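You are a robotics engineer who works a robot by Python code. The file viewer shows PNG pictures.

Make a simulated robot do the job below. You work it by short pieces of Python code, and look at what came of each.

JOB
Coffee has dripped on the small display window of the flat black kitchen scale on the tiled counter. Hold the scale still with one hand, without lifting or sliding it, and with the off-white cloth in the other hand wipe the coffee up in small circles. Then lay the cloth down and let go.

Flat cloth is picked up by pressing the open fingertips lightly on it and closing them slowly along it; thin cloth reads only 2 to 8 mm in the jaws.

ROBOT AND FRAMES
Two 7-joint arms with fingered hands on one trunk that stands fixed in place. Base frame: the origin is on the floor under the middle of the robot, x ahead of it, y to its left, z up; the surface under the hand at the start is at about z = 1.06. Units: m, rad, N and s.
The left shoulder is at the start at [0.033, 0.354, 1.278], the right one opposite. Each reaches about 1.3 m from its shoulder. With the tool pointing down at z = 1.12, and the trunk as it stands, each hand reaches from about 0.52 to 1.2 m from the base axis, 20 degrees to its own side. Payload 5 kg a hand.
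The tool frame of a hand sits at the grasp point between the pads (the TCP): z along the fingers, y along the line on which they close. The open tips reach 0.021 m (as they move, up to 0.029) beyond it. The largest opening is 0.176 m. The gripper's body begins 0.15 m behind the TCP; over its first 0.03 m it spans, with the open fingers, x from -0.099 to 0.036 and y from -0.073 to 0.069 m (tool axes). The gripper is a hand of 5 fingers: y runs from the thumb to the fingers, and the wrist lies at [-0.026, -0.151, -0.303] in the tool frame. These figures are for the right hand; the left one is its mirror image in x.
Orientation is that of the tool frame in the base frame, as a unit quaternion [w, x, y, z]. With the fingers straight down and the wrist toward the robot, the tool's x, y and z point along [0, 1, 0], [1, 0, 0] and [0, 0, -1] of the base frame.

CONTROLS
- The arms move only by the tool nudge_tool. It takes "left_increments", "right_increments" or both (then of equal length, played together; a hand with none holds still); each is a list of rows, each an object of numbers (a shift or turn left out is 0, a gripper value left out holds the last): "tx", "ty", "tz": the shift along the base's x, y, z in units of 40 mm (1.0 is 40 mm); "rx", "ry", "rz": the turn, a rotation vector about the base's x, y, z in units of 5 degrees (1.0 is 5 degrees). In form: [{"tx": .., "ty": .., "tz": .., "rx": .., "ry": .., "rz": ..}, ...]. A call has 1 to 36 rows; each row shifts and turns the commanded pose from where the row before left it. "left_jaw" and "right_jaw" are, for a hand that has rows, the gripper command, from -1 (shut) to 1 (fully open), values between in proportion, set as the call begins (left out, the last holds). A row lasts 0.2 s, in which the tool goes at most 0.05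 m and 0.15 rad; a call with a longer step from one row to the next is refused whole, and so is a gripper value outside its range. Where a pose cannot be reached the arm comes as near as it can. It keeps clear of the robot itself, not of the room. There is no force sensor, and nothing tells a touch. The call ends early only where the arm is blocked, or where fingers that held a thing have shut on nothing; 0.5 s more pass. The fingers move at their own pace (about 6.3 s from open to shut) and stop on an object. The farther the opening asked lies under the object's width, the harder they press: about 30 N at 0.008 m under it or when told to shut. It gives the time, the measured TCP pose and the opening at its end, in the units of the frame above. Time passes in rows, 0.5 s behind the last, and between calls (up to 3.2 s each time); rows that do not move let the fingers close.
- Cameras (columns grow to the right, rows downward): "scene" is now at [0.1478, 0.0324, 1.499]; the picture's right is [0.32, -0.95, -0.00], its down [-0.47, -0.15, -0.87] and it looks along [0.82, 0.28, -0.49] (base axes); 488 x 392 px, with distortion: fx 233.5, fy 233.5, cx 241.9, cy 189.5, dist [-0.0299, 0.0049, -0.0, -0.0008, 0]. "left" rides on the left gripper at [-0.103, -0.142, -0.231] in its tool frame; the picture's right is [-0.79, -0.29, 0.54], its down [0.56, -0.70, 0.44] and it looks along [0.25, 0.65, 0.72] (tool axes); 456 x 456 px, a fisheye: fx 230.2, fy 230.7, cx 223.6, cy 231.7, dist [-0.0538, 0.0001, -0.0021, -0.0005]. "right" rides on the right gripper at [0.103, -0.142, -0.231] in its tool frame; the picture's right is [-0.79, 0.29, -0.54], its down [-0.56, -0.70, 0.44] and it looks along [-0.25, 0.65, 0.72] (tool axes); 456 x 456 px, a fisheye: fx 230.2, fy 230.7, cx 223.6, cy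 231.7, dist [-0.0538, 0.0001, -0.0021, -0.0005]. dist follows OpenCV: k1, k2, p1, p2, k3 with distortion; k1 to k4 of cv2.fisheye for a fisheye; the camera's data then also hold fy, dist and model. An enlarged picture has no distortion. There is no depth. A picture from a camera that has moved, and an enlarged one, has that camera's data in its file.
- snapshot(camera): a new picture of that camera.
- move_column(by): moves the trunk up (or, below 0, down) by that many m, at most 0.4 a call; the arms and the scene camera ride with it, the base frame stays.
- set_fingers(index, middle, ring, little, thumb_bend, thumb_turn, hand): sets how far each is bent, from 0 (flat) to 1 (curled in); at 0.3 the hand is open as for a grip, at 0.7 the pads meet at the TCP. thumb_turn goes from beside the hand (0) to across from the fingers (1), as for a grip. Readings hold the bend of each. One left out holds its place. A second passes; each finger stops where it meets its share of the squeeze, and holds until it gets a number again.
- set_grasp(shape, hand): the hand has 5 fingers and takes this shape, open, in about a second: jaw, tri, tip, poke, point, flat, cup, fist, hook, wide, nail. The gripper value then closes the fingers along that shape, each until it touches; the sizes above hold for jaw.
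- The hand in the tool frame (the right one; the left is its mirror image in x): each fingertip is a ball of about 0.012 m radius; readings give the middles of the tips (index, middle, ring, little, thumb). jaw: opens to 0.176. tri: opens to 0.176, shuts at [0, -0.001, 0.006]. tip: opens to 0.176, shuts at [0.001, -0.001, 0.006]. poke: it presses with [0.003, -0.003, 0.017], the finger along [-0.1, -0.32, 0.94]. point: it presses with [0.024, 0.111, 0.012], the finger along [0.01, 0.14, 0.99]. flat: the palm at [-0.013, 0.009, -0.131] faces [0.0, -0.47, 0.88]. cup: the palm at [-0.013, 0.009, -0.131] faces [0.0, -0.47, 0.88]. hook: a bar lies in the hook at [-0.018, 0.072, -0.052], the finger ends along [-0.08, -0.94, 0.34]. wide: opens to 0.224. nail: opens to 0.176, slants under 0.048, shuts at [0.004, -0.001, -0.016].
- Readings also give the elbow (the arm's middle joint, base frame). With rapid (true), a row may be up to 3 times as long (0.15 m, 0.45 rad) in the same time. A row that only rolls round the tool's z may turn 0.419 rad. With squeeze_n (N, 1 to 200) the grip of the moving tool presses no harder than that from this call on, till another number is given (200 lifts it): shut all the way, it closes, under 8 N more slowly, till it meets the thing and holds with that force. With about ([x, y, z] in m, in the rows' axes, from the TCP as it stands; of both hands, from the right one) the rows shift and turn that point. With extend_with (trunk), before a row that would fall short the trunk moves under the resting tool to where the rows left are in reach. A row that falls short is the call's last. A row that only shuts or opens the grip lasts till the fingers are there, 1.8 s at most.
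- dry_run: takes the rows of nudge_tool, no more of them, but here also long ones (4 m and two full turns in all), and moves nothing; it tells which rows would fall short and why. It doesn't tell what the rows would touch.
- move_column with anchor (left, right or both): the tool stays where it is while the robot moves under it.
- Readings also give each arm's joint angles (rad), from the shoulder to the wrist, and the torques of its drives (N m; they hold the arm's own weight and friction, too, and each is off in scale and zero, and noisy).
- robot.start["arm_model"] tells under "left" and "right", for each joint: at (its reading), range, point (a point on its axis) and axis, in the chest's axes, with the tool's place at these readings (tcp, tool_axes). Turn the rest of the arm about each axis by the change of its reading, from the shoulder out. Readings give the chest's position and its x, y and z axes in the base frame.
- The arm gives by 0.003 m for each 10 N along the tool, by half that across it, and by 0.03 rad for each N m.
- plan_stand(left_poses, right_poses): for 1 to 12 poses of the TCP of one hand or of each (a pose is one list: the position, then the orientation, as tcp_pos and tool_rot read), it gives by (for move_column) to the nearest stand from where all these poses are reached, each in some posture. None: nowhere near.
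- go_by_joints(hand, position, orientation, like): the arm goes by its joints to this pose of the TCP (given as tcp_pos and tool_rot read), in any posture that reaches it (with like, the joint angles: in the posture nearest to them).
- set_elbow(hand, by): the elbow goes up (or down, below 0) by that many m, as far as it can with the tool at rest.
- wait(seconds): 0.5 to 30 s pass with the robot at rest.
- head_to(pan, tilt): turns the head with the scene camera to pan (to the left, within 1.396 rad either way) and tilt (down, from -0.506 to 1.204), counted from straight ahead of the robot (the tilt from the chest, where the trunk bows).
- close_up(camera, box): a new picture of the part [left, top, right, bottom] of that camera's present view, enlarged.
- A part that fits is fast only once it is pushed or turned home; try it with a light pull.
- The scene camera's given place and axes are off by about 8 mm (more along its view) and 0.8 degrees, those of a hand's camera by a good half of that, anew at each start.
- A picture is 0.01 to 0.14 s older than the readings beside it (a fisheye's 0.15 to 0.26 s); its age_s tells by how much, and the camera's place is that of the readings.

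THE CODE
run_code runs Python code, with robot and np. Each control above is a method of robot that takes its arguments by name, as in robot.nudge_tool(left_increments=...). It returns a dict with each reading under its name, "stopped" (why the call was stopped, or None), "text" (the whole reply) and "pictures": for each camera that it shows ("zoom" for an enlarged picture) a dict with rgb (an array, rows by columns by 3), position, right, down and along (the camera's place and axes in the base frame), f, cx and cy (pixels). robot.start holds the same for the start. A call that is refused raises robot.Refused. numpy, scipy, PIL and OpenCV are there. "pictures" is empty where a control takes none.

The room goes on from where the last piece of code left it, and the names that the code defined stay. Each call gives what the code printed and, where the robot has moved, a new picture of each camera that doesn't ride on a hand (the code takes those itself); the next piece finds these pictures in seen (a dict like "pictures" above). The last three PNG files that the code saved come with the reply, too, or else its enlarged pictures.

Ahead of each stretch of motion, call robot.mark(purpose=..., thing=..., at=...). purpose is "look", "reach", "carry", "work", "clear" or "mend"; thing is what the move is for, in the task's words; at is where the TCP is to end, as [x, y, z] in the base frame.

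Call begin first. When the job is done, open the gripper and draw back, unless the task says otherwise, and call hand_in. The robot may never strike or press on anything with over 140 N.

Request:
begin()

```text
The code runs in /workdir/runs/start0.
time_s: 0.0
left_tcp_pos: [0.6793, 0.6095, 1.2475]
left_tool_rot: [-0.001, 0.707, 0.708, 0.0]
left_opening: 0.1754
left_shape: jaw
left_bend: [0.3, 0.3, 0.3, 0.3, 0.3, 0.97]
left_fingertips: [[-0.0112, 0.0996, 0.0055], [0.0187, 0.0998, 0.0068], [0.0478, 0.101, -0.0001], [0.0755, 0.0982, -0.0321], [-0.0003, -0.1012, 0.0044]]
left_joint angles: [1.124, 1.056, -0.22, 1.904, 1.18, -1.934, 0.422]
left_joint torques: [53.6, 20.93, 31.13, 8.3, -1.41, 4.45, -0.21]
left_elbow: [0.2731, 0.7847, 1.1909]
right_tcp_pos: [0.8103, -0.0586, 1.323]
right_tool_rot: [0.001, 0.707, 0.707, 0.0]
right_opening: 0.1756
right_shape: jaw
right_bend: [0.3, 0.3, 0.3, 0.3, 0.3, 0.97]
right_fingertips: [[0.0114, 0.0999, 0.0051], [-0.0191, 0.1, 0.0077], [-0.0481, 0.1004, 0.0001], [-0.0751, 0.0977, -0.0323], [0.0004, -0.1014, 0.0043]]
right_joint angles: [1.963, 0.325, -1.293, 1.506, -1.888, 1.716, -2.026]
right_joint torques: [69.21, 1.89, 23.48, -10.72, -5.11, -2.71, -0.83]
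right_elbow: [0.4855, -0.4804, 1.4475]
trunk travel left (down, up): [-0.437, 0.364]
chest position: [0.0321, 0.0002, 1.278]
chest axes: [[0.9977, -0.0004, -0.0671], [0.0004, 1.0, -0.0001], [0.0671, 0.0001, 0.9977]]
head pan, tilt: [0.328, 0.501]
at 0 s; pictures: scene
```

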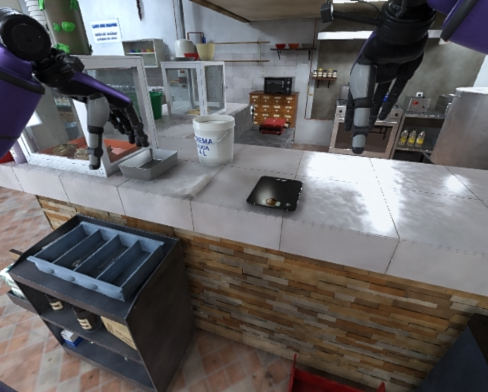

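```python
from PIL import Image
import json
print(robot.start.keys())
print({k:v for k,v in robot.start['pictures']['scene'].items() if k!='rgb'})
print(robot.start['arm_model'])
def save(p,name,scale=1):
    im=Image.fromarray(np.asarray(p['rgb']).astype('uint8'))
    if scale!=1: im=im.resize((im.width*scale,im.height*scale),Image.LANCZOS)
    im.save(name)
z1=robot.close_up(camera='scene',box=[110,100,330,250]);print(z1['text'])
save(z1['pictures']['zoom'],'z1.png')
z2=robot.close_up(camera='scene',box=[235,160,315,225])
save(z2['pictures']['zoom'],'z2.png')
z3=robot.close_up(camera='scene',box=[140,140,240,215])
save(z3['pictures']['zoom'],'z3.png')
print({k:v for k,v in z2['pictures']['zoom'].items() if k!='rgb'})
```

```text
dict_keys(['stopped', 'text', 'time_s', 'left_tcp_pos', 'left_tool_rot', 'left_opening', 'left_shape', 'left_bend', 'left_fingertips', 'left_joint angles', 'left_joint torques', 'left_elbow', 'right_tcp_pos', 'right_tool_rot', 'right_opening', 'right_shape', 'right_bend', 'right_fingertips', 'right_joint angles', 'right_joint torques', 'right_elbow', 'trunk travel left (down, up)', 'chest position', 'chest axes', 'head pan, tilt', 'pictures', 'arm_model'])
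{'position': array([0.1478, 0.0324, 1.499 ]), 'right': array([ 0.322 , -0.9467, -0.0046]), 'down': array([-0.4677, -0.1549, -0.8702]), 'along': array([ 0.8231,  0.2824, -0.4927]), 'f': 233.5, 'cx': 241.9, 'cy': 189.5, 'fy': 233.5, 'dist': array([-0.0299,  0.0049, -0.    , -0.0008,  0.    ]), 'model': 'radial', 'age_s': 0.018}
{'left': {'at': [1.12452, 1.0554, -0.21939, 1.90381, 1.18002, -1.93382, 0.42254], 'range': [[-1.15192, 2.96706], [-0.40143, 2.56563], [-2.56563, 2.56563], [0.03491, 2.51327], [-2.86234, 2.86234], [-2.00713, 2.00713], [-3.00197, 3.00197]], 'point': [[0.0015, 0.2682, -0.0004], [0.0015, 0.354, -0.0004], [0.0685, 0.4843, -0.0312], [0.2462, 0.7844, -0.0736], [0.3281, 0.7565, 0.0514], [0.4541, 0.6355, 0.3115], [0.4906, 0.6356, 0.2704]], 'axis': [[0.0, -1.0, -0.0001], [0.4185, -0.0001, 0.9082], [-0.4476, -0.8701, 0.2062], [0.6803, -0.481, -0.5531], [-0.4022, 0.3859, -0.8303], [-0.3074, -0.9111, -0.2746], [-0.6634, -0.0017, 0.7482]], 'slides': [False, False, False, False, False, False, False], 'tcp': [0.6284, 0.61, 0.0217], 'tool_axes': [[0.0006, 1.0, 0.0028], [0.9968, -0.0008, 0.0795], [0.0795, 0.0027, -0.9968]]}, 'right': {'at': [1.9635, 0.32533, -1.29277, 1.5057, -1.88845, 1.71653, -2.02685], 'range': [[-1.15192, 2.96706], [-0.40143, 2.56563], [-2.56563, 2.56563], [0.03491, 2.51327], [-2.86234, 2.86234], [-2.00713, 2.00713], [-3.00197, 3.00197]], 'point': [[0.0015, -0.2685, -0.0004], [0.0015, -0.3543, -0.0004], [0.1318, -0.4021, 0.0558], [0.4422, -0.4804, 0.2006], [0.5076, -0.3632, 0.2721], [0.5796, -0.0849, 0.3966], [0.6161, -0.085, 0.3556]], 'axis': [[0.0, -1.0, -0.0001], [0.396, 0.0001, -0.9182], [0.8701, -0.3196, 0.3752], [-0.4614, -0.2602, 0.8482], [0.2298, 0.8884, 0.3975], [-0.67, 0.4406, -0.5975], [0.6651, -0.0013, -0.7468]], 'slides': [False, False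, False, False, False, False, False], 'tcp': [0.7546, -0.059, 0.1073], 'tool_axes': [[0.001, 1.0, -0.0008], [0.9967, -0.001, 0.0817], [0.0817, -0.0009, -0.9967]]}}
2.19 times; it has an f, cx and cy of its own
{'position': array([0.1478, 0.0324, 1.499 ]), 'right': array([ 0.322 , -0.9467, -0.0046]), 'down': array([-0.4677, -0.1549, -0.8702]), 'along': array([ 0.8231,  0.2824, -0.4927]), 'f': 1401.3, 'cx': 44.1, 'cy': 177.4, 'age_s': 0.018}
at 0 s; pictures: z1.png, z2.png, z3.png
```

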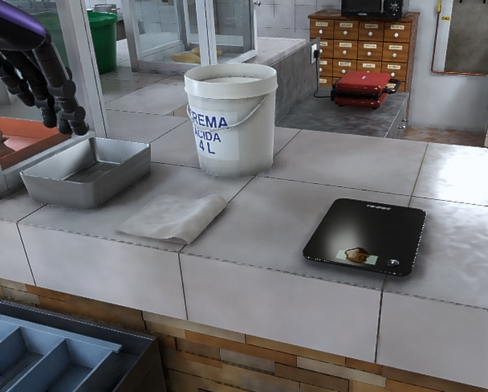

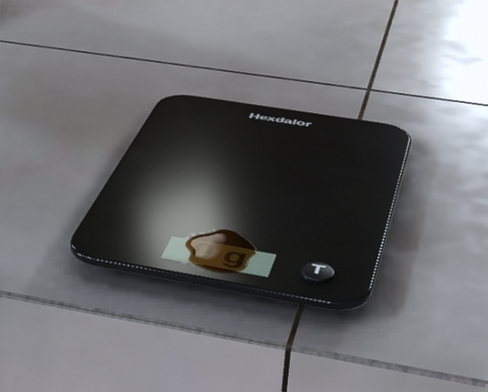

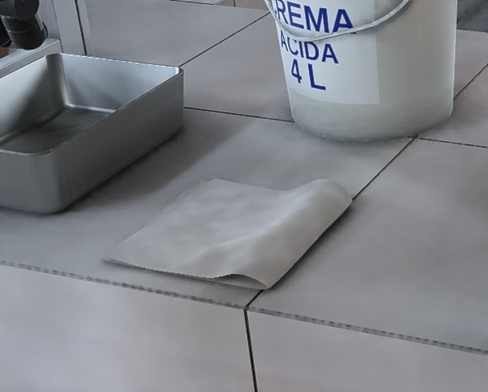

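```python
L0=robot.snapshot(camera='left')['pictures']['left']; R0=robot.snapshot(camera='right')['pictures']['right']
S0=robot.snapshot(camera='scene')['pictures']['scene']
save(L0,'l.png',2);save(R0,'r.png',2);save(S0,'s.png',2)
for p in (L0,R0): print({k:v for k,v in p.items() if k!='rgb'})
```

```text
{'position': array([0.5379, 0.5077, 1.4804]), 'right': array([-0.2902, -0.7879, -0.5432]), 'down': array([-0.7026,  0.5608, -0.4379]), 'along': array([ 0.6496,  0.2546, -0.7164]), 'f': 230.2, 'cx': 223.6, 'cy': 231.7, 'fy': 230.7, 'dist': array([-0.0538,  0.0001, -0.0021, -0.0005]), 'model': 'fisheye', 'age_s': 0.214}
{'position': array([0.6705, 0.0434, 1.5551]), 'right': array([ 0.2861, -0.7901,  0.5423]), 'down': array([-0.702 , -0.5579, -0.4426]), 'along': array([ 0.6522, -0.2541, -0.7142]), 'f': 230.2, 'cx': 223.6, 'cy': 231.7, 'fy': 230.7, 'dist': array([-0.0538,  0.0001, -0.0021, -0.0005]), 'model': 'fisheye', 'age_s': 0.182}
at 0 s; pictures: l.png, r.png, s.png
```

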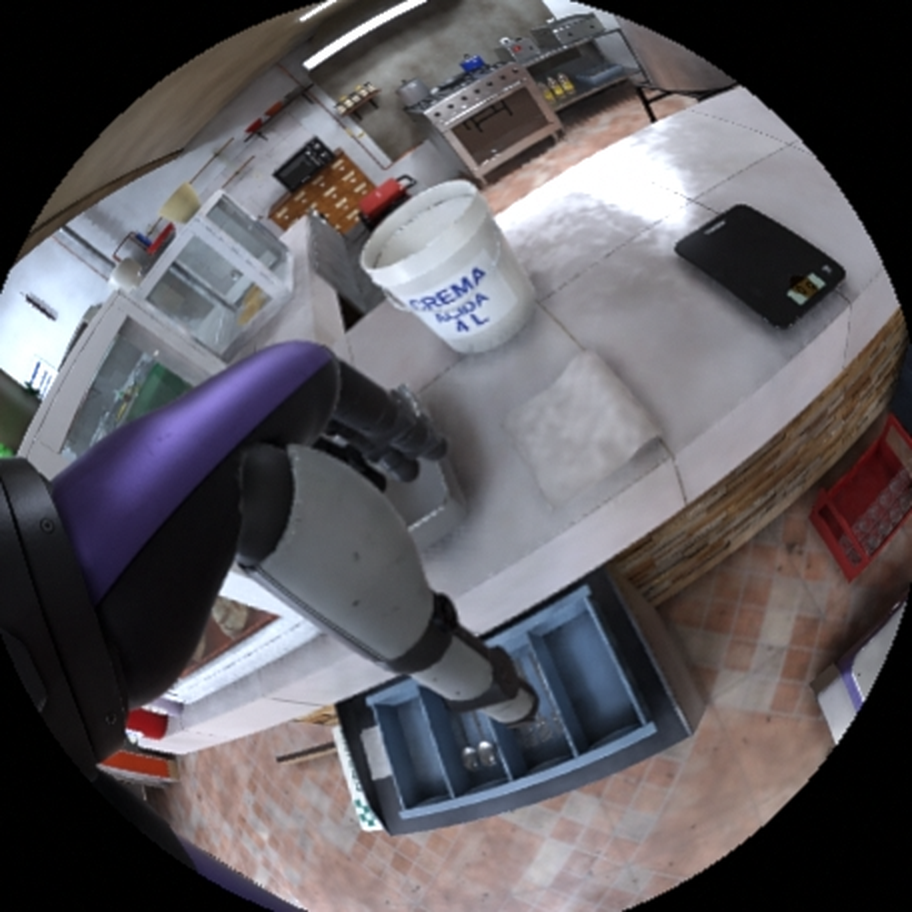

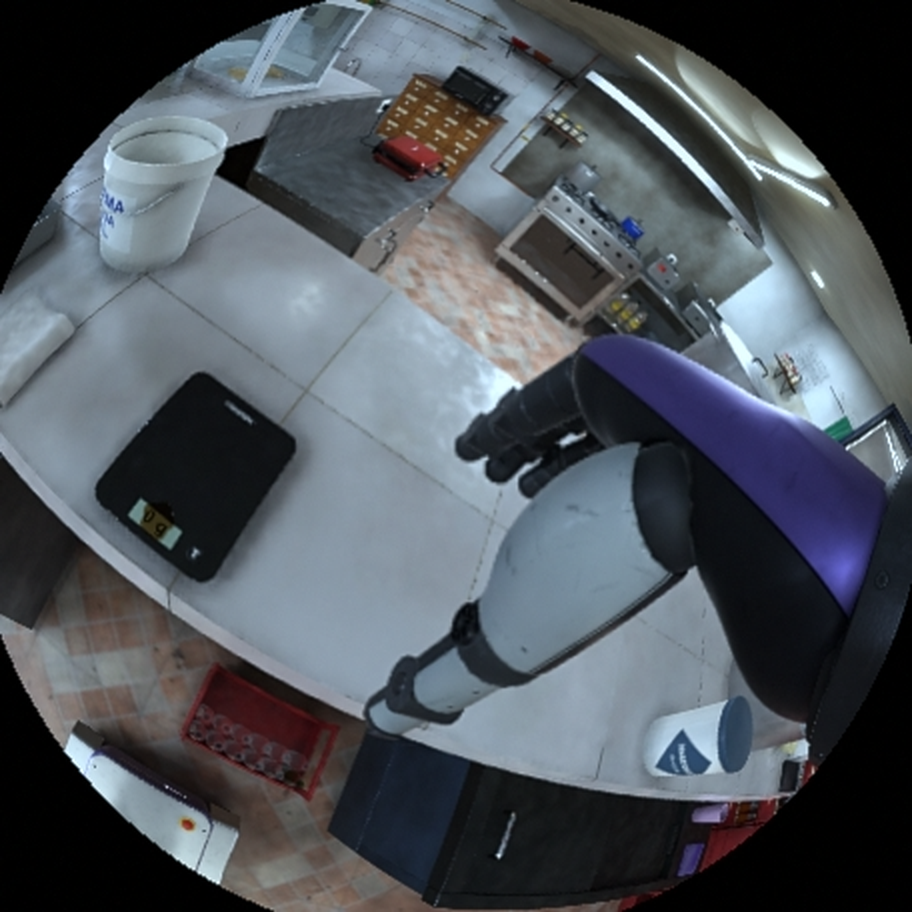

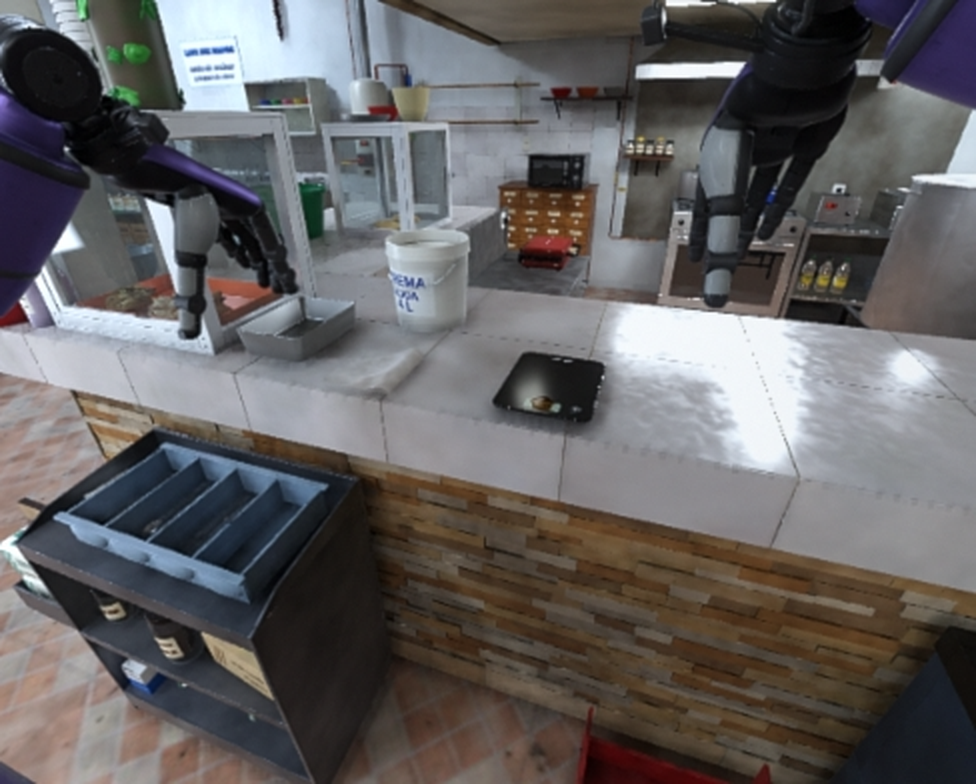

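```python
import cv2
from scipy.spatial.transform import Rotation as Rot
def Rc(p):
    M=np.stack([p['right'],p['down'],p['along']],1).astype(float)
    U,_,Vt=np.linalg.svd(M); return U@Vt
def proj(p,X):
    X=np.atleast_2d(X).astype(float); c=(X-np.array(p['position']))@Rc(p)
    fy=p.get('fy',p['f']); m=p.get('model',None)
    if m=='fisheye':
        r=np.hypot(c[:,0],c[:,1]); th=np.arctan2(r,c[:,2]); k=p['dist']
        td=th*(1+k[0]*th**2+k[1]*th**4+k[2]*th**6+k[3]*th**8)
        x=td*c[:,0]/np.maximum(r,1e-9); y=td*c[:,1]/np.maximum(r,1e-9)
    else:
        x=c[:,0]/c[:,2]; y=c[:,1]/c[:,2]
        if 'dist' in p and p['dist'] is not None:
            k1,k2,p1,p2,k3=p['dist']; r2=x*x+y*y; d=1+k1*r2+k2*r2**2+k3*r2**3
            x,y=x*d+2*p1*x*y+p2*(r2+2*x*x), y*d+p1*(r2+2*y*y)+2*p2*x*y
    return np.stack([p['f']*x+p['cx'],fy*y+p['cy']],1)
def ray(p,uv):
    fy=p.get('fy',p['f']); K=np.array([[p['f'],0,p['cx']],[0,fy,p['cy']],[0,0,1.]])
    pt=np.array(uv,float).reshape(1,1,2)
    if p.get('model')=='fisheye':
        x=(uv[0]-p['cx'])/p['f']; y=(uv[1]-p['cy'])/fy; td=np.hypot(x,y); th=td;k=p['dist']
        for _ in range(50): th=td/(1+k[0]*th**2+k[1]*th**4+k[2]*th**6+k[3]*th**8)
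        d=np.array([np.sin(th)*x/td,np.sin(th)*y/td,np.cos(th)])
    else:
        n=cv2.undistortPoints(pt,K,np.array(p['dist']) if 'dist' in p else None).ravel(); d=np.array([n[0],n[1],1.])
    d=Rc(p)@d; return np.array(p['position'],float),d/np.linalg.norm(d)
def onz(p,uv,z):
    o,d=ray(p,uv); return o+d*(z-o[2])/d[2]
def tri(obs):
    A=np.zeros((3,3));b=np.zeros(3);rs=[ray(p,uv) for p,uv in obs]
    for o,d in rs:
        M=np.eye(3)-np.outer(d,d);A+=M;b+=M@o
    X=np.linalg.solve(A,b)
    return X.round(4),[round(float(np.linalg.norm(np.cross(X-o,d))),4) for o,d in rs]
def ortho(p,z,xr,yr,res=0.001):
    xs=np.arange(xr[1],xr[0],-res); ys=np.arange(yr[1],yr[0],-res)
    Y,X=np.meshgrid(ys,xs); P=np.stack([X.ravel(),Y.ravel(),np.full(X.size,z)],1)
    uv=proj(p,P).astype('float32')
    im=cv2.remap(np.asarray(p['rgb']).astype('uint8'),uv[:,0].reshape(X.shape),uv[:,1].reshape(X.shape),cv2.INTER_CUBIC)
    im=np.ascontiguousarray(im)
    for x in np.arange(np.ceil(xr[0]/.05)*.05,xr[1],.05):
        r=int(round((xr[1]-x)/res)); cv2.line(im,(0,r),(8,r),(255,0,0),1); cv2.putText(im,'%.2f'%x,(10,r+4),0,0.35,(255,0,0))
        for y in np.arange(np.ceil(yr[0]/.05)*.05,yr[1],.05):
            c=int(round((yr[1]-y)/res)); cv2.circle(im,(c,r),1,(255,0,0),-1)
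    for y in np.arange(np.ceil(yr[0]/.05)*.05,yr[1],.05):
        c=int(round((yr[1]-y)/res)); cv2.putText(im,'%.2f'%y,(c-12,12),0,0.35,(255,0,0))
    return im
Z1=z1['pictures']['zoom'];Z2=z2['pictures']['zoom'];Z3=z3['pictures']['zoom']
RZ=robot.close_up(camera='right',box=[35,175,160,300])['pictures']['zoom']
LZ=robot.close_up(camera='left',box=[240,160,350,270])['pictures']['zoom']
LZs=robot.close_up(camera='left',box=[330,85,430,185])['pictures']['zoom']
save(RZ,'a.png',2);save(LZ,'b.png',2);save(LZs,'c.png',2)
print(RZ['rgb'].shape,{k:v for k,v in RZ.items() if k!='rgb'})
```

```text
(456, 456, 3) {'position': array([0.6705, 0.0434, 1.5551]), 'right': array([ 0.2861, -0.7901,  0.5423]), 'down': array([-0.702 , -0.5579, -0.4426]), 'along': array([ 0.6522, -0.2541, -0.7142]), 'f': 488.7, 'cx': 595.1, 'cy': 207.8, 'age_s': 0.182}
at 0 s; pictures: a.png, b.png, c.png
```

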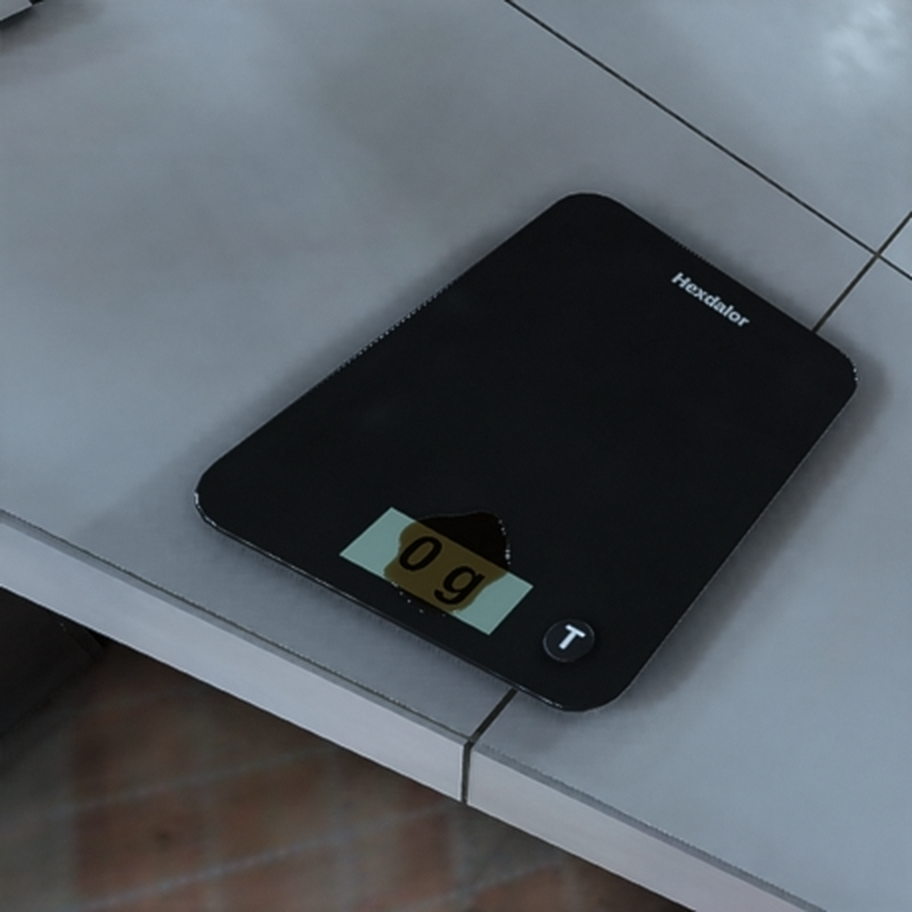

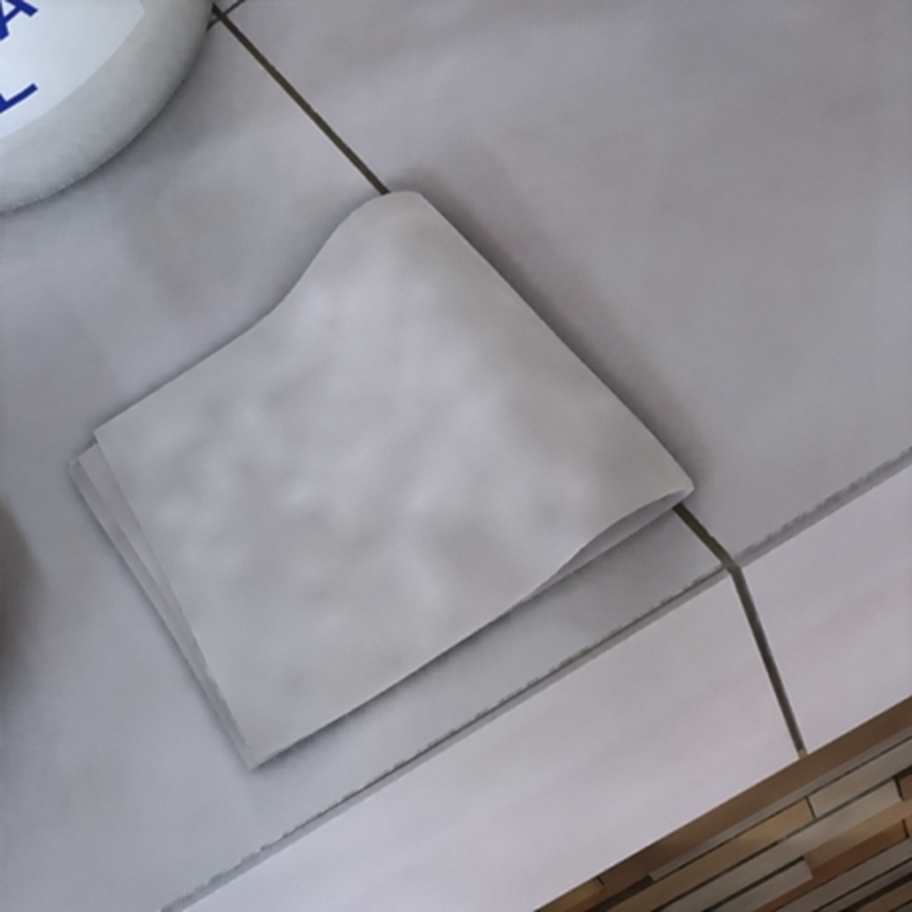

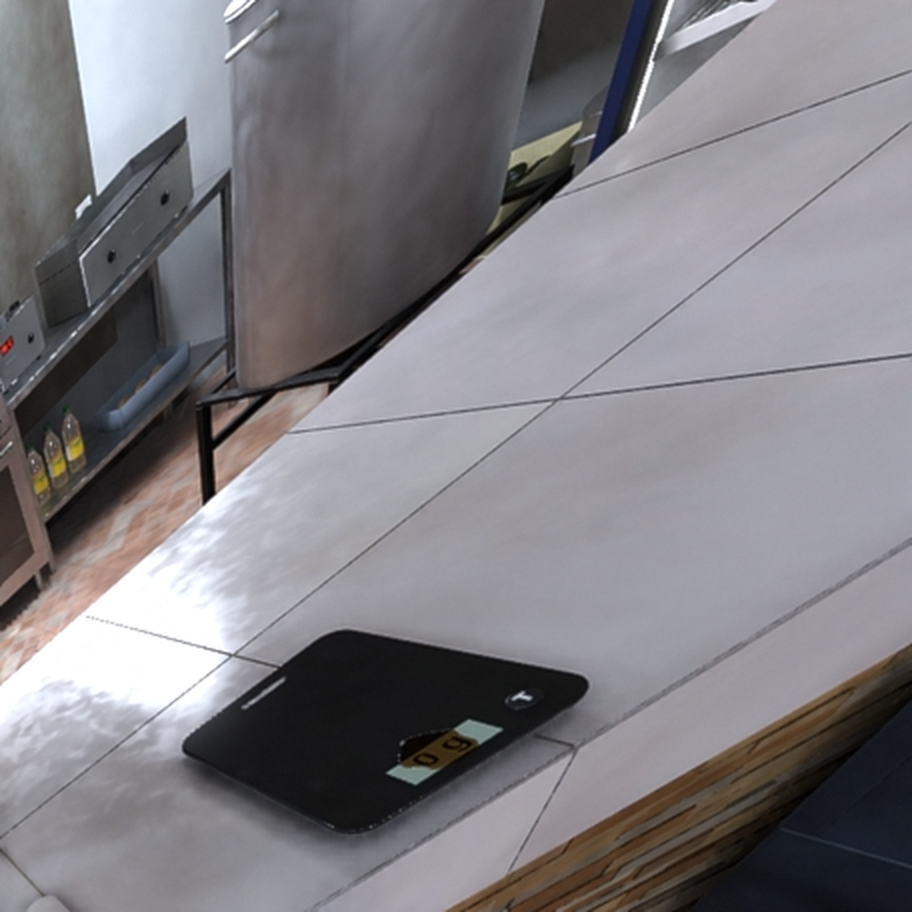

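```python
h=lambda u,v:((u+.5)/2-.5,(v+.5)/2-.5)
F={'T':[(RZ,h(571,637)),(LZs,h(523,697)),(Z2,(318,270))],
'dispFL':[(RZ,h(391,508)),(LZs,h(386,772)),(Z2,(171,237))],
'dispNL':[(RZ,h(340,554)),(LZs,h(416,785)),(Z2,(161,258))],
'dispFR':[(RZ,h(532,587)),(LZs,h(471,719)),(Z2,(276,254))],
'dispNR':[(RZ,h(489,634)),(LZs,h(502,729)),(Z2,(269,277))],
'cross':[(RZ,h(877,255)),(LZs,h(232,656)),(Z2,(368,90))],
'edgejoint':[(RZ,h(471,741)),(LZs,h(573,745)),(Z2,(290,346))],
'edgejoint2':[(LZ,h(729,562)),(Z3,(247,305))],
'cross2':[(LZ,h(219,14)),(Z3,(417,137))],
'clothNL':[(LZ,h(252,768)),(Z3,(104,260))],
'clothNR':[(LZ,h(693,488)),(Z3,(268,288))],
'clothFL':[(LZ,h(95,432)),(Z3,(214,179))],
}
for k,v in F.items():
    print(k,tri(v), tri(v[:2])[0] if len(v)>2 else '')
ims=[ortho(p,1.06,(0.6,1.2),(-0.1,0.8),0.001) for p in (S0,L0,R0)]
for i,im in enumerate(ims): Image.fromarray(im).save(f'o{i}.png')
```

```text
T (array([0.7988, 0.0959, 1.0793]), [0.0029, 0.0001, 0.0028]) [0.7999 0.0934 1.077 ]
dispFL (array([0.8108, 0.1811, 1.0772]), [0.0022, 0.0009, 0.0026]) [0.8117 0.1793 1.0762]
dispNL (array([0.7867, 0.1813, 1.077 ]), [0.002, 0.0003, 0.0021]) [0.7875 0.1798 1.0753]
dispFR (array([0.8091, 0.1207, 1.0781]), [0.0028, 0.0003, 0.0028]) [0.8102 0.1184 1.0755]
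dispNR (array([0.7865, 0.1209, 1.0771]), [0.0025, 0.0005, 0.0022]) [0.7873 0.1191 1.075 ]
cross (array([1.0806, 0.1022, 1.0569]), [0.0038, 0.0022, 0.0039]) [1.084  0.099  1.0539]
edgejoint (array([0.7535, 0.1019, 1.0592]), [0.0027, 0.0015, 0.0023]) [0.7542 0.1    1.0578]
edgejoint2 (array([0.7509, 0.4318, 1.0616]), [0.0004, 0.0004]) 
cross2 (array([1.0734, 0.4312, 1.0599]), [0.0004, 0.0004]) 
clothNL (array([0.7742, 0.5705, 1.0619]), [0.0009, 0.0009]) 
clothNR (array([0.7735, 0.4263, 1.0644]), [0.0008, 0.0008]) 
clothFL (array([0.918 , 0.5587, 1.0678]), [0.0007, 0.0007])
at 0 s; pictures: o0.png, o1.png, o2.png
```

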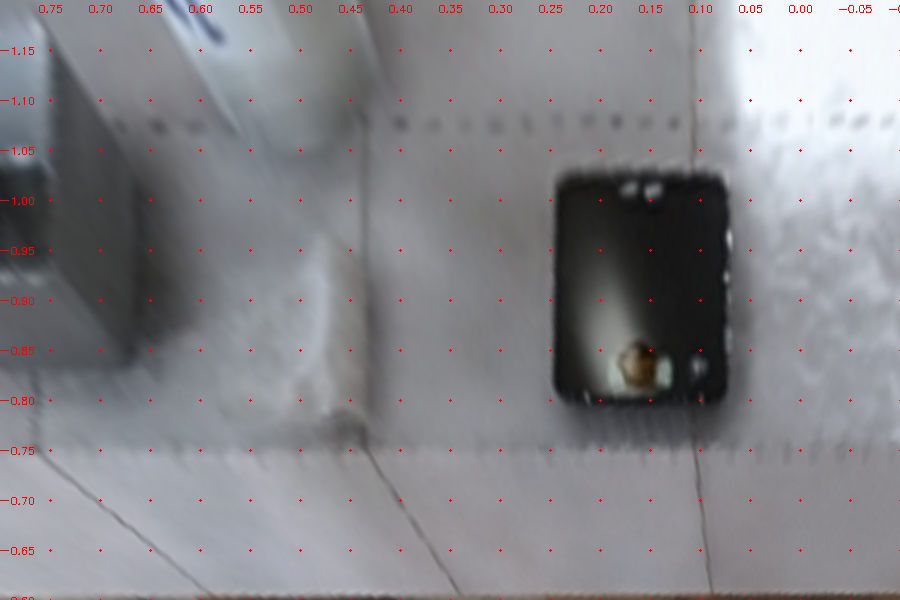

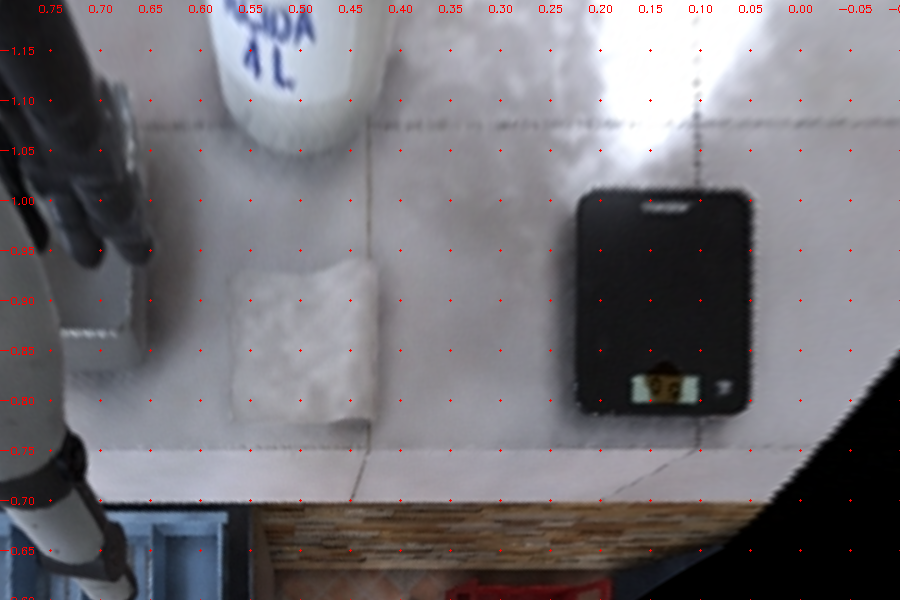

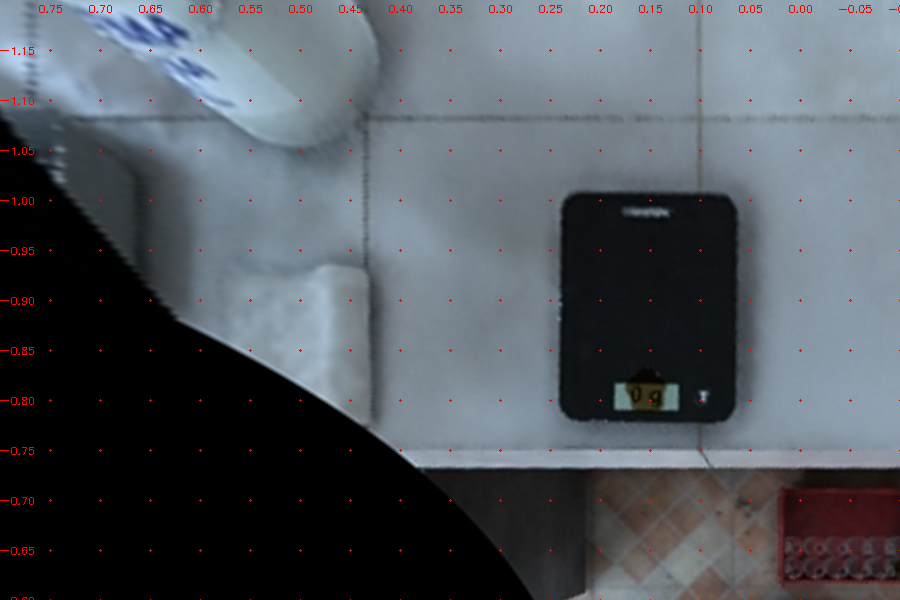

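```python
def q2R(q): return Rot.from_quat([q[1],q[2],q[3],q[0]])
def R2q(R): x,y,z,w=R.as_quat(); return [w,x,y,z]
Rdown=Rot.from_matrix(np.array([[0,1,0],[1,0,0],[0,0,-1.]]).T)
def yaw(d): return Rot.from_euler('z',d,degrees=True)*Rdown
def rows_from(P,Rs):
    out=[]
    for i in range(1,len(P)):
        d=(np.array(P[i])-np.array(P[i-1]))/0.04; r=(Rs[i]*Rs[i-1].inv()).as_rotvec()/np.radians(5)
        out.append(dict(tx=float(d[0]),ty=float(d[1]),tz=float(d[2]),rx=float(r[0]),ry=float(r[1]),rz=float(r[2])))
    return out
def ease(t): return t*t*(3-2*t)
def bez(ctrl,s):
    c=[np.array(x,float) for x in ctrl]
    while len(c)>1: c=[a*(1-s)+b*s for a,b in zip(c[:-1],c[1:])]
    return c[0]
def path(ctrl,R0_,R1_,n):
    ss=ease(np.linspace(0,1,n+1)); rv=(R1_*R0_.inv()).as_rotvec()
    return [bez(ctrl,s) for s in ss],[Rot.from_rotvec(rv*s)*R0_ for s in ss]
def tips(r,hand):
    return (q2R(r[hand+'_tool_rot']).apply(np.array(r[hand+'_fingertips']))+np.array(r[hand+'_tcp_pos'])).round(4)
st=robot.start
Rr=yaw(70); tgt=np.array([0.945,0.11,1.10])-Rr.apply([-0.015,0.185,-0.022])
print(tgt)
P,Rs=path([st['right_tcp_pos'],tgt+[0,0,0.1],tgt],q2R(st['right_tool_rot']),Rr,16)
print(robot.dry_run(right_increments=rows_from(P,Rs))['text'])
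P=[st['left_tcp_pos'],[0.848,0.47,1.09],[0.84,0.45,1.18],[0.80,0.16,1.16],[0.80,0.15,1.10]]
print(robot.dry_run(left_increments=rows_from(P,[Rdown]*5))['text'])
Image.fromarray(ortho(RZ,1.077,(0.74,1.02),(0.03,0.27),0.0004)).save('o0.png')
Image.fromarray(ortho(LZ,1.065,(0.72,0.98),(0.38,0.62),0.0004)).save('o1.png')
z4=robot.close_up(camera='scene',box=[155,165,220,205]);save(z4['pictures']['zoom'],'o2.png',2)
```

```text
[ 0.86763088 -0.05871283  1.078     ]
right hand would fall short: row 11, 12, 13, 14, 15 (row 11: joint 7 at its end (1 is at the shoulder); short by 0.018 m and 0.105 rad; another posture of the arm reaches the last pose; with extend_with the robot looks for a place from which the rows are in reach)
right fingertips at the last pose, as now bent (base frame): [[0.891, 0.038, 1.073], [0.919, 0.028, 1.072], [0.946, 0.019, 1.079], [0.971, 0.007, 1.111], [0.832, -0.154, 1.075]]
every row is in reach
left fingertips at the last pose, as now bent (base frame): [[0.897, 0.139, 1.095], [0.897, 0.169, 1.094], [0.898, 0.198, 1.101], [0.895, 0.225, 1.133], [0.696, 0.151, 1.097]]
at 0 s; pictures: scene, o0.png, o1.png, o2.png
```

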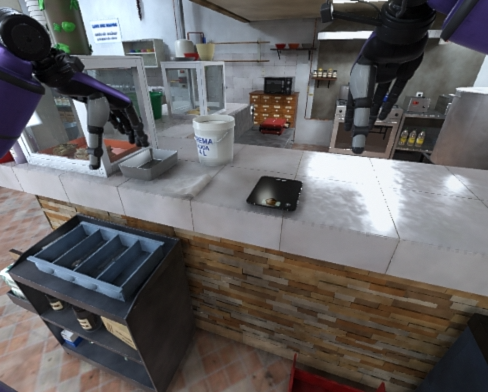

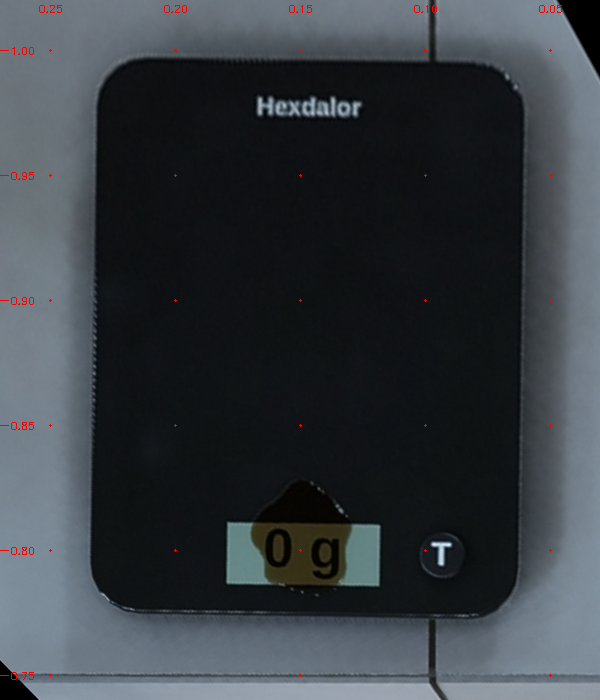

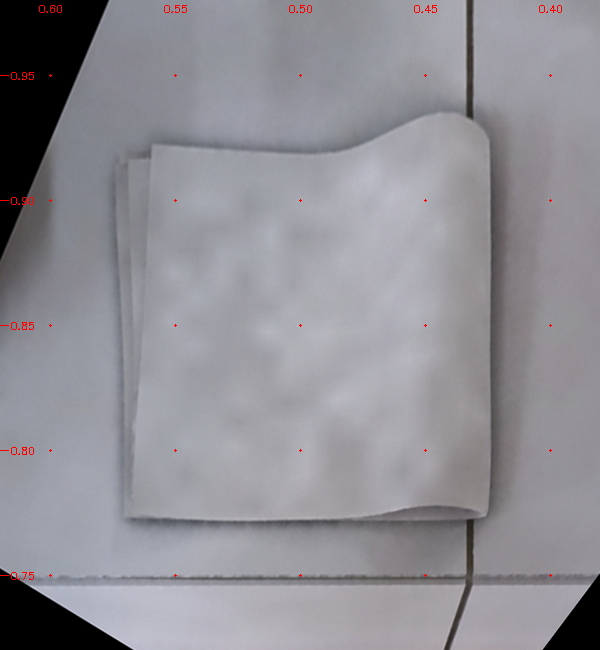

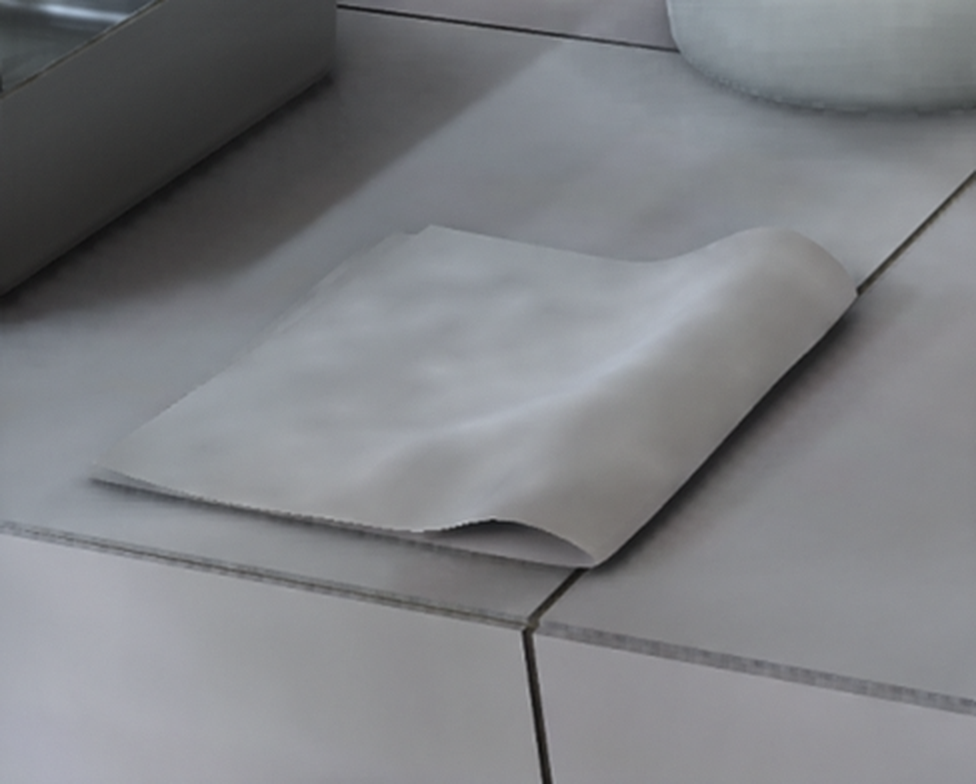

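```python
for yw,pitch in [(40,0),(50,0),(55,0),(50,10),(60,10),(70,10),(60,-15),(70,-15)]:
    Rr=yaw(yw)*Rot.from_euler('x',-pitch,degrees=True); tgt=np.array([0.945,0.11,1.07])-Rr.apply([-0.015,0.185,-0.022])
    P,Rs=path([st['right_tcp_pos'],tgt+[0,0,0.1],tgt],q2R(st['right_tool_rot']),Rr,16)
    d=robot.dry_run(right_increments=rows_from(P,Rs))
    print(yw,pitch,tgt.round(3),Rr.apply([0,0.88,0.47]).round(2),d['text'].split('\n')[0])
print(d.keys())
a=robot.close_up(camera='left',box=[245,175,321,251])['pictures']['zoom'];save(a,'a.png',2)
b=robot.close_up(camera='left',box=[268,195,344,271])['pictures']['zoom'];save(b,'b.png',2)
c=robot.close_up(camera='right',box=[0,135,76,211])['pictures']['zoom'];save(c,'c.png',2)
```

```text
40 0 [0.794 0.003 1.048] [ 0.67  0.57 -0.47] every row is in reach
50 0 [ 0.815 -0.022  1.048] [ 0.57  0.67 -0.47] every row is in reach
55 0 [ 0.827 -0.033  1.048] [ 0.5   0.72 -0.47] right hand would fall short: row 15 (row 15: joint 7 at its end (1 is at the shoulder); short by 0.003 m and 0.017 rad; another posture of the arm reaches the last pose; with extend_with the robot looks for a place from which the rows are in reach)
50 10 [ 0.819 -0.017  1.016] [ 0.61  0.73 -0.31] every row is in reach
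60 10 [ 0.843 -0.037  1.016] [ 0.47  0.82 -0.31] right hand would fall short: row 13, 14, 15 (row 13: joint 7 at its end (1 is at the shoulder); short by 0.004 m and 0.017 rad; another posture of the arm reaches the last pose; with extend_with the robot looks for a place from which the rows are in reach)
70 10 [ 0.87  -0.052  1.016] [ 0.32  0.89 -0.31] right hand would fall short: row 11, 12, 13, 14, 15 (row 11: joint 7 at its end (1 is at the shoulder); short by 0.014 m and 0.07 rad; another posture of the arm reaches the last pose; with extend_with the robot looks for a place from which the rows are in reach)
60 -15 [ 0.84  -0.042  1.097] [ 0.36  0.63 -0.68] right hand would fall short: row 12, 13, 14, 15 (row 12: joint 7 at its end (1 is at the shoulder); short by 0.009 m and 0.052 rad; another posture of the arm reaches the last pose; with extend_with the robot looks for a place from which the rows are in reach)
70 -15 [ 0.868 -0.058  1.097] [ 0.25  0.68 -0.68] right hand would fall short: row 10, 11, 12, 13, 14, 15 (row 10: joint 7 at its end (1 is at the shoulder); short by 0.008 m and 0.035 rad; another posture of the arm reaches the last pose; with extend_with the robot looks for a place from which the rows are in reach)
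dict_keys(['stopped', 'text', 'right hand would fall short', 'right fingertips at the last pose, as now bent (base frame)', 'pictures'])
at 0 s; pictures: scene, a.png, b.png, c.png
```

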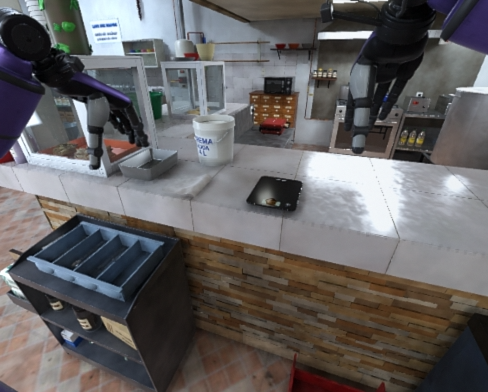

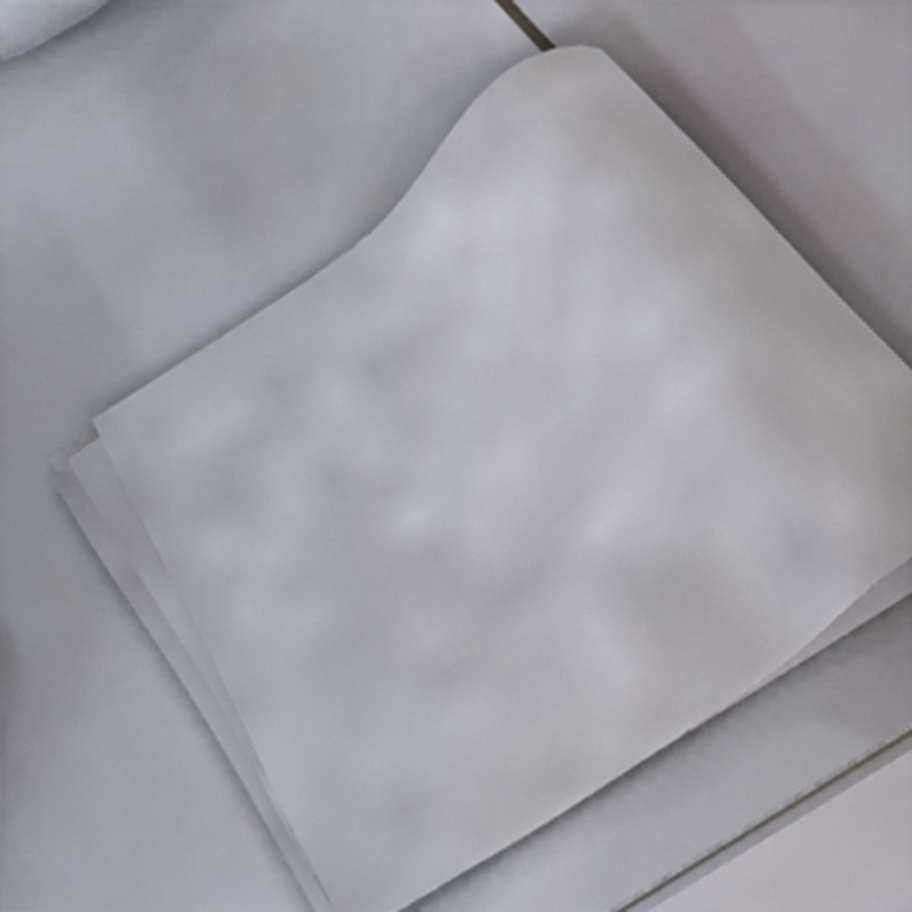

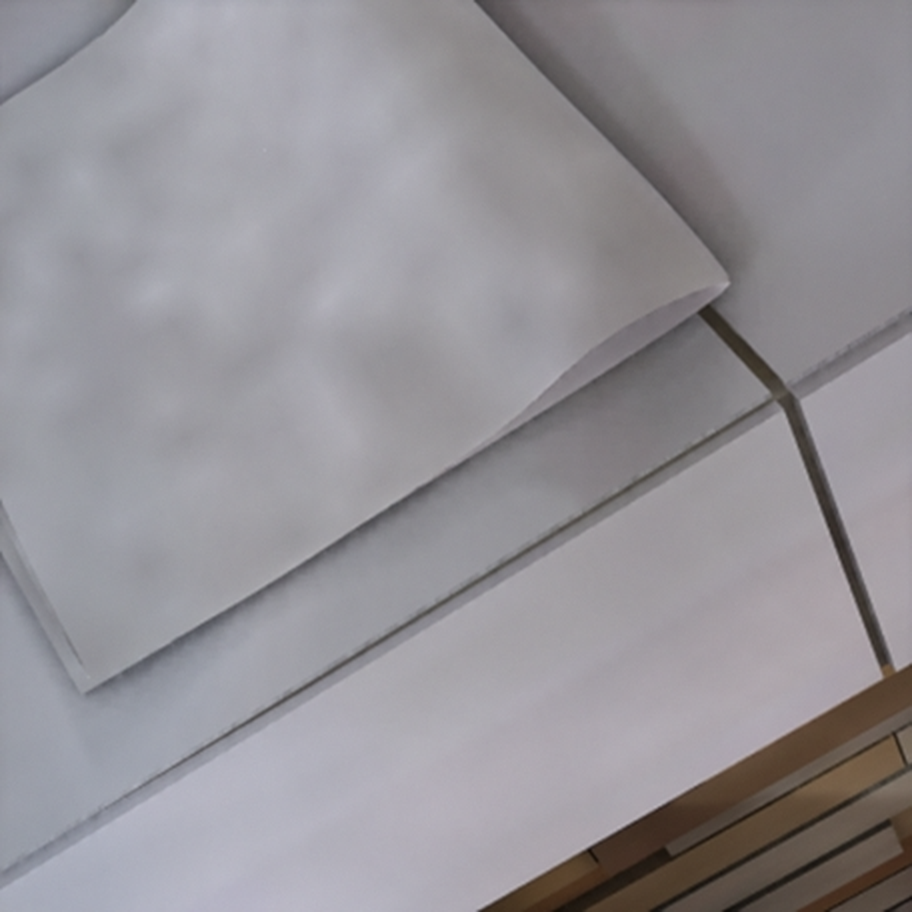

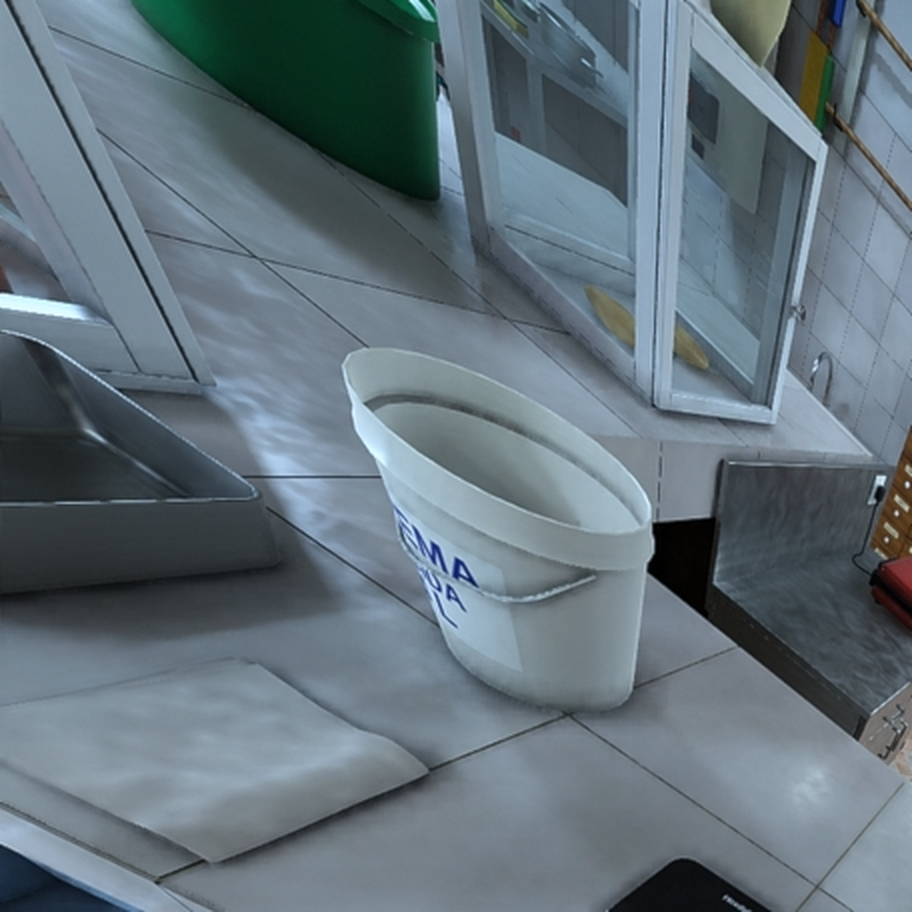

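```python
def toolortho(p,tcp,R,x0,res=0.0006):
    ys=np.arange(-0.25,0.2,res); zs=np.arange(-0.36,0.05,res)
    Y,Z=np.meshgrid(ys,zs); T=np.stack([np.full(Y.size,x0),Y.ravel(),Z.ravel()],1)
    uv=proj(p,R.apply(T)+np.array(tcp)).astype('float32')
    im=np.ascontiguousarray(cv2.remap(np.asarray(p['rgb']).astype('uint8'),uv[:,0].reshape(Y.shape),uv[:,1].reshape(Y.shape),cv2.INTER_CUBIC))
    im=(255*(im/255.)**0.6).astype('uint8')
    for y in np.arange(-0.2,0.2,0.05):
        for z in np.arange(-0.35,0.05,0.05):
            c=(int((y+0.25)/res),int((z+0.36)/res)); cv2.circle(im,c,2,(255,0,0),-1); cv2.putText(im,'%d,%d'%(round(y*100),round(z*100)),c,0,0.3,(255,0,0))
    return im
a=robot.close_up(camera='scene',box=[0,0,200,190])['pictures']['zoom']
Image.fromarray(toolortho(a,st['left_tcp_pos'],q2R(st['left_tool_rot']),-0.015)).save('a.png')
Image.fromarray(toolortho(L0,st['left_tcp_pos'],q2R(st['left_tool_rot']),-0.015)).save('b.png')
c=robot.close_up(camera='scene',box=[290,0,488,165])['pictures']['zoom'];Image.fromarray((255*(c['rgb']/255.)**0.6).astype('uint8')).resize((976,784)).save('c.png')
AM=st['arm_model']
def fk(hand,q,rd=st):
    m=AM[hand]; R=Rot.identity(); t=np.zeros(3); pts=[]
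    for i in range(7):
        p=np.array(m['point'][i]); pts.append(R.apply(p)+t)
        Ri=Rot.from_rotvec(np.array(m['axis'][i])*(q[i]-m['at'][i])); ti=p-Ri.apply(p)
        t=R.apply(ti)+t; R=R*Ri
    C=Rot.from_matrix(np.array(rd['chest axes']).T); c0=np.array(rd['chest position'])
    return C.apply(R.apply(m['tcp'])+t)+c0, C*R*Rot.from_matrix(np.array(m['tool_axes']).T), C.apply(np.array(pts))+c0
for hd in('left','right'):
    p,R,pts=fk(hd,st[hd+'_joint angles']);print(p,R2q(R),pts.round(3))
from scipy.optimize import least_squares
def ik(hand,p,R,q0,ez=None):
    def f(q):
        pp,RR,pts=fk(hand,q); e=[*(pp-p)*10,*(RR*R.inv()).as_rotvec()*3,*(q-q0)*0.01]
        if ez is not None: e.append((pts[3][2]-ez)*2)
        return e
    s=least_squares(f,q0); return s.x
for yw in(50,70,85):
  for ez in (None,1.1,1.2,1.3,1.4,1.5):
    Rr=yaw(yw); tgt=np.array([0.955,0.11,1.077])-Rr.apply([-0.015,0.185,-0.022])
    q=ik('right',tgt,Rr,np.array(st['right_joint angles']),ez);print(yw,ez,q.round(2),fk('right',q)[2][3].round(2))
```

```text
[0.66057926 0.61021076 1.25687659] [np.float64(0.0026997274091520016), np.float64(0.7075514215721289), np.float64(0.7066368101289604), np.float64(0.005302440376236693)] [[0.034 0.268 1.277]
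 [0.034 0.354 1.277]
 [0.098 0.485 1.242]
 [0.273 0.785 1.188]
 [0.363 0.757 1.307]
 [0.506 0.635 1.558]
 [0.54  0.636 1.514]]
[ 0.79199167 -0.05855758  1.33387407] [np.float64(0.005088932159209209), np.float64(0.7074704354374886), np.float64(0.7067083765263903), np.float64(0.004791273192279653)] [[ 0.033 -0.268  1.278]
 [ 0.033 -0.354  1.278]
 [ 0.167 -0.402  1.325]
 [ 0.487 -0.48   1.448]
 [ 0.557 -0.363  1.515]
 [ 0.637 -0.085  1.634]
 [ 0.671 -0.085  1.591]]
50 None [ 1.54  0.43 -1.29  1.52 -1.79  1.18 -2.93] [ 0.5  -0.53  1.25]
50 1.1 [ 1.2   0.23 -0.74  1.52 -2.17  1.56 -3.1 ] [ 0.49 -0.44  1.1 ]
50 1.2 [ 1.43  0.39 -1.11  1.52 -1.9   1.3  -2.97] [ 0.5  -0.51  1.2 ]
50 1.3 [ 1.66  0.45 -1.47  1.52 -1.68  1.06 -2.91] [ 0.5  -0.54  1.3 ]
50 1.4 [ 1.91  0.43 -1.82  1.52 -1.44  0.82 -2.91] [ 0.48 -0.53  1.4 ]
50 1.5 [ 2.15  0.33 -2.19  1.52 -1.09  0.57 -3.04] [ 0.46 -0.49  1.5 ]
70 None [ 1.47  0.34 -1.1   1.2  -1.6   1.31 -3.58] [ 0.51 -0.49  1.22]
70 1.1 [ 1.2   0.06 -0.43  1.2  -2.19  1.71 -3.71] [ 0.5  -0.37  1.1 ]
70 1.2 [ 1.42  0.32 -1.01  1.2  -1.67  1.37 -3.58] [ 0.51 -0.48  1.2 ]
70 1.3 [ 1.66  0.4  -1.46  1.2  -1.31  1.11 -3.61] [ 0.51 -0.51  1.3 ]
70 1.4 [ 1.91  0.37 -1.91  1.2  -0.89  0.89 -3.74] [ 0.5 -0.5  1.4]
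70 1.5 [ 2.14  0.22 -2.41  1.2  -0.23  0.73 -4.09] [ 0.47 -0.44  1.5 ]
85 None [ 1.51  0.17 -1.    0.78 -1.53  1.48 -4.07] [ 0.53 -0.41  1.24]
85 1.1 [ 1.31 -0.13 -0.05  0.83 -2.48  1.84 -4.22] [ 0.52 -0.29  1.16]
85 1.2 [ 1.41  0.08 -0.63  0.78 -1.88  1.63 -4.09] [ 0.53 -0.37  1.2 ]
85 1.3 [ 1.66  0.23 -1.42  0.78 -1.13  1.32 -4.11] [ 0.53 -0.43  1.3 ]
85 1.4 [ 1.91  0.18 -2.14  0.78 -0.41  1.13 -4.32] [ 0.52 -0.41  1.4 ]
85 1.5 [ 2.1  -0.11 -3.05  0.8   0.66  1.16 -4.73] [ 0.49 -0.29  1.47]
at 0 s; pictures: a.png, b.png, c.png
```

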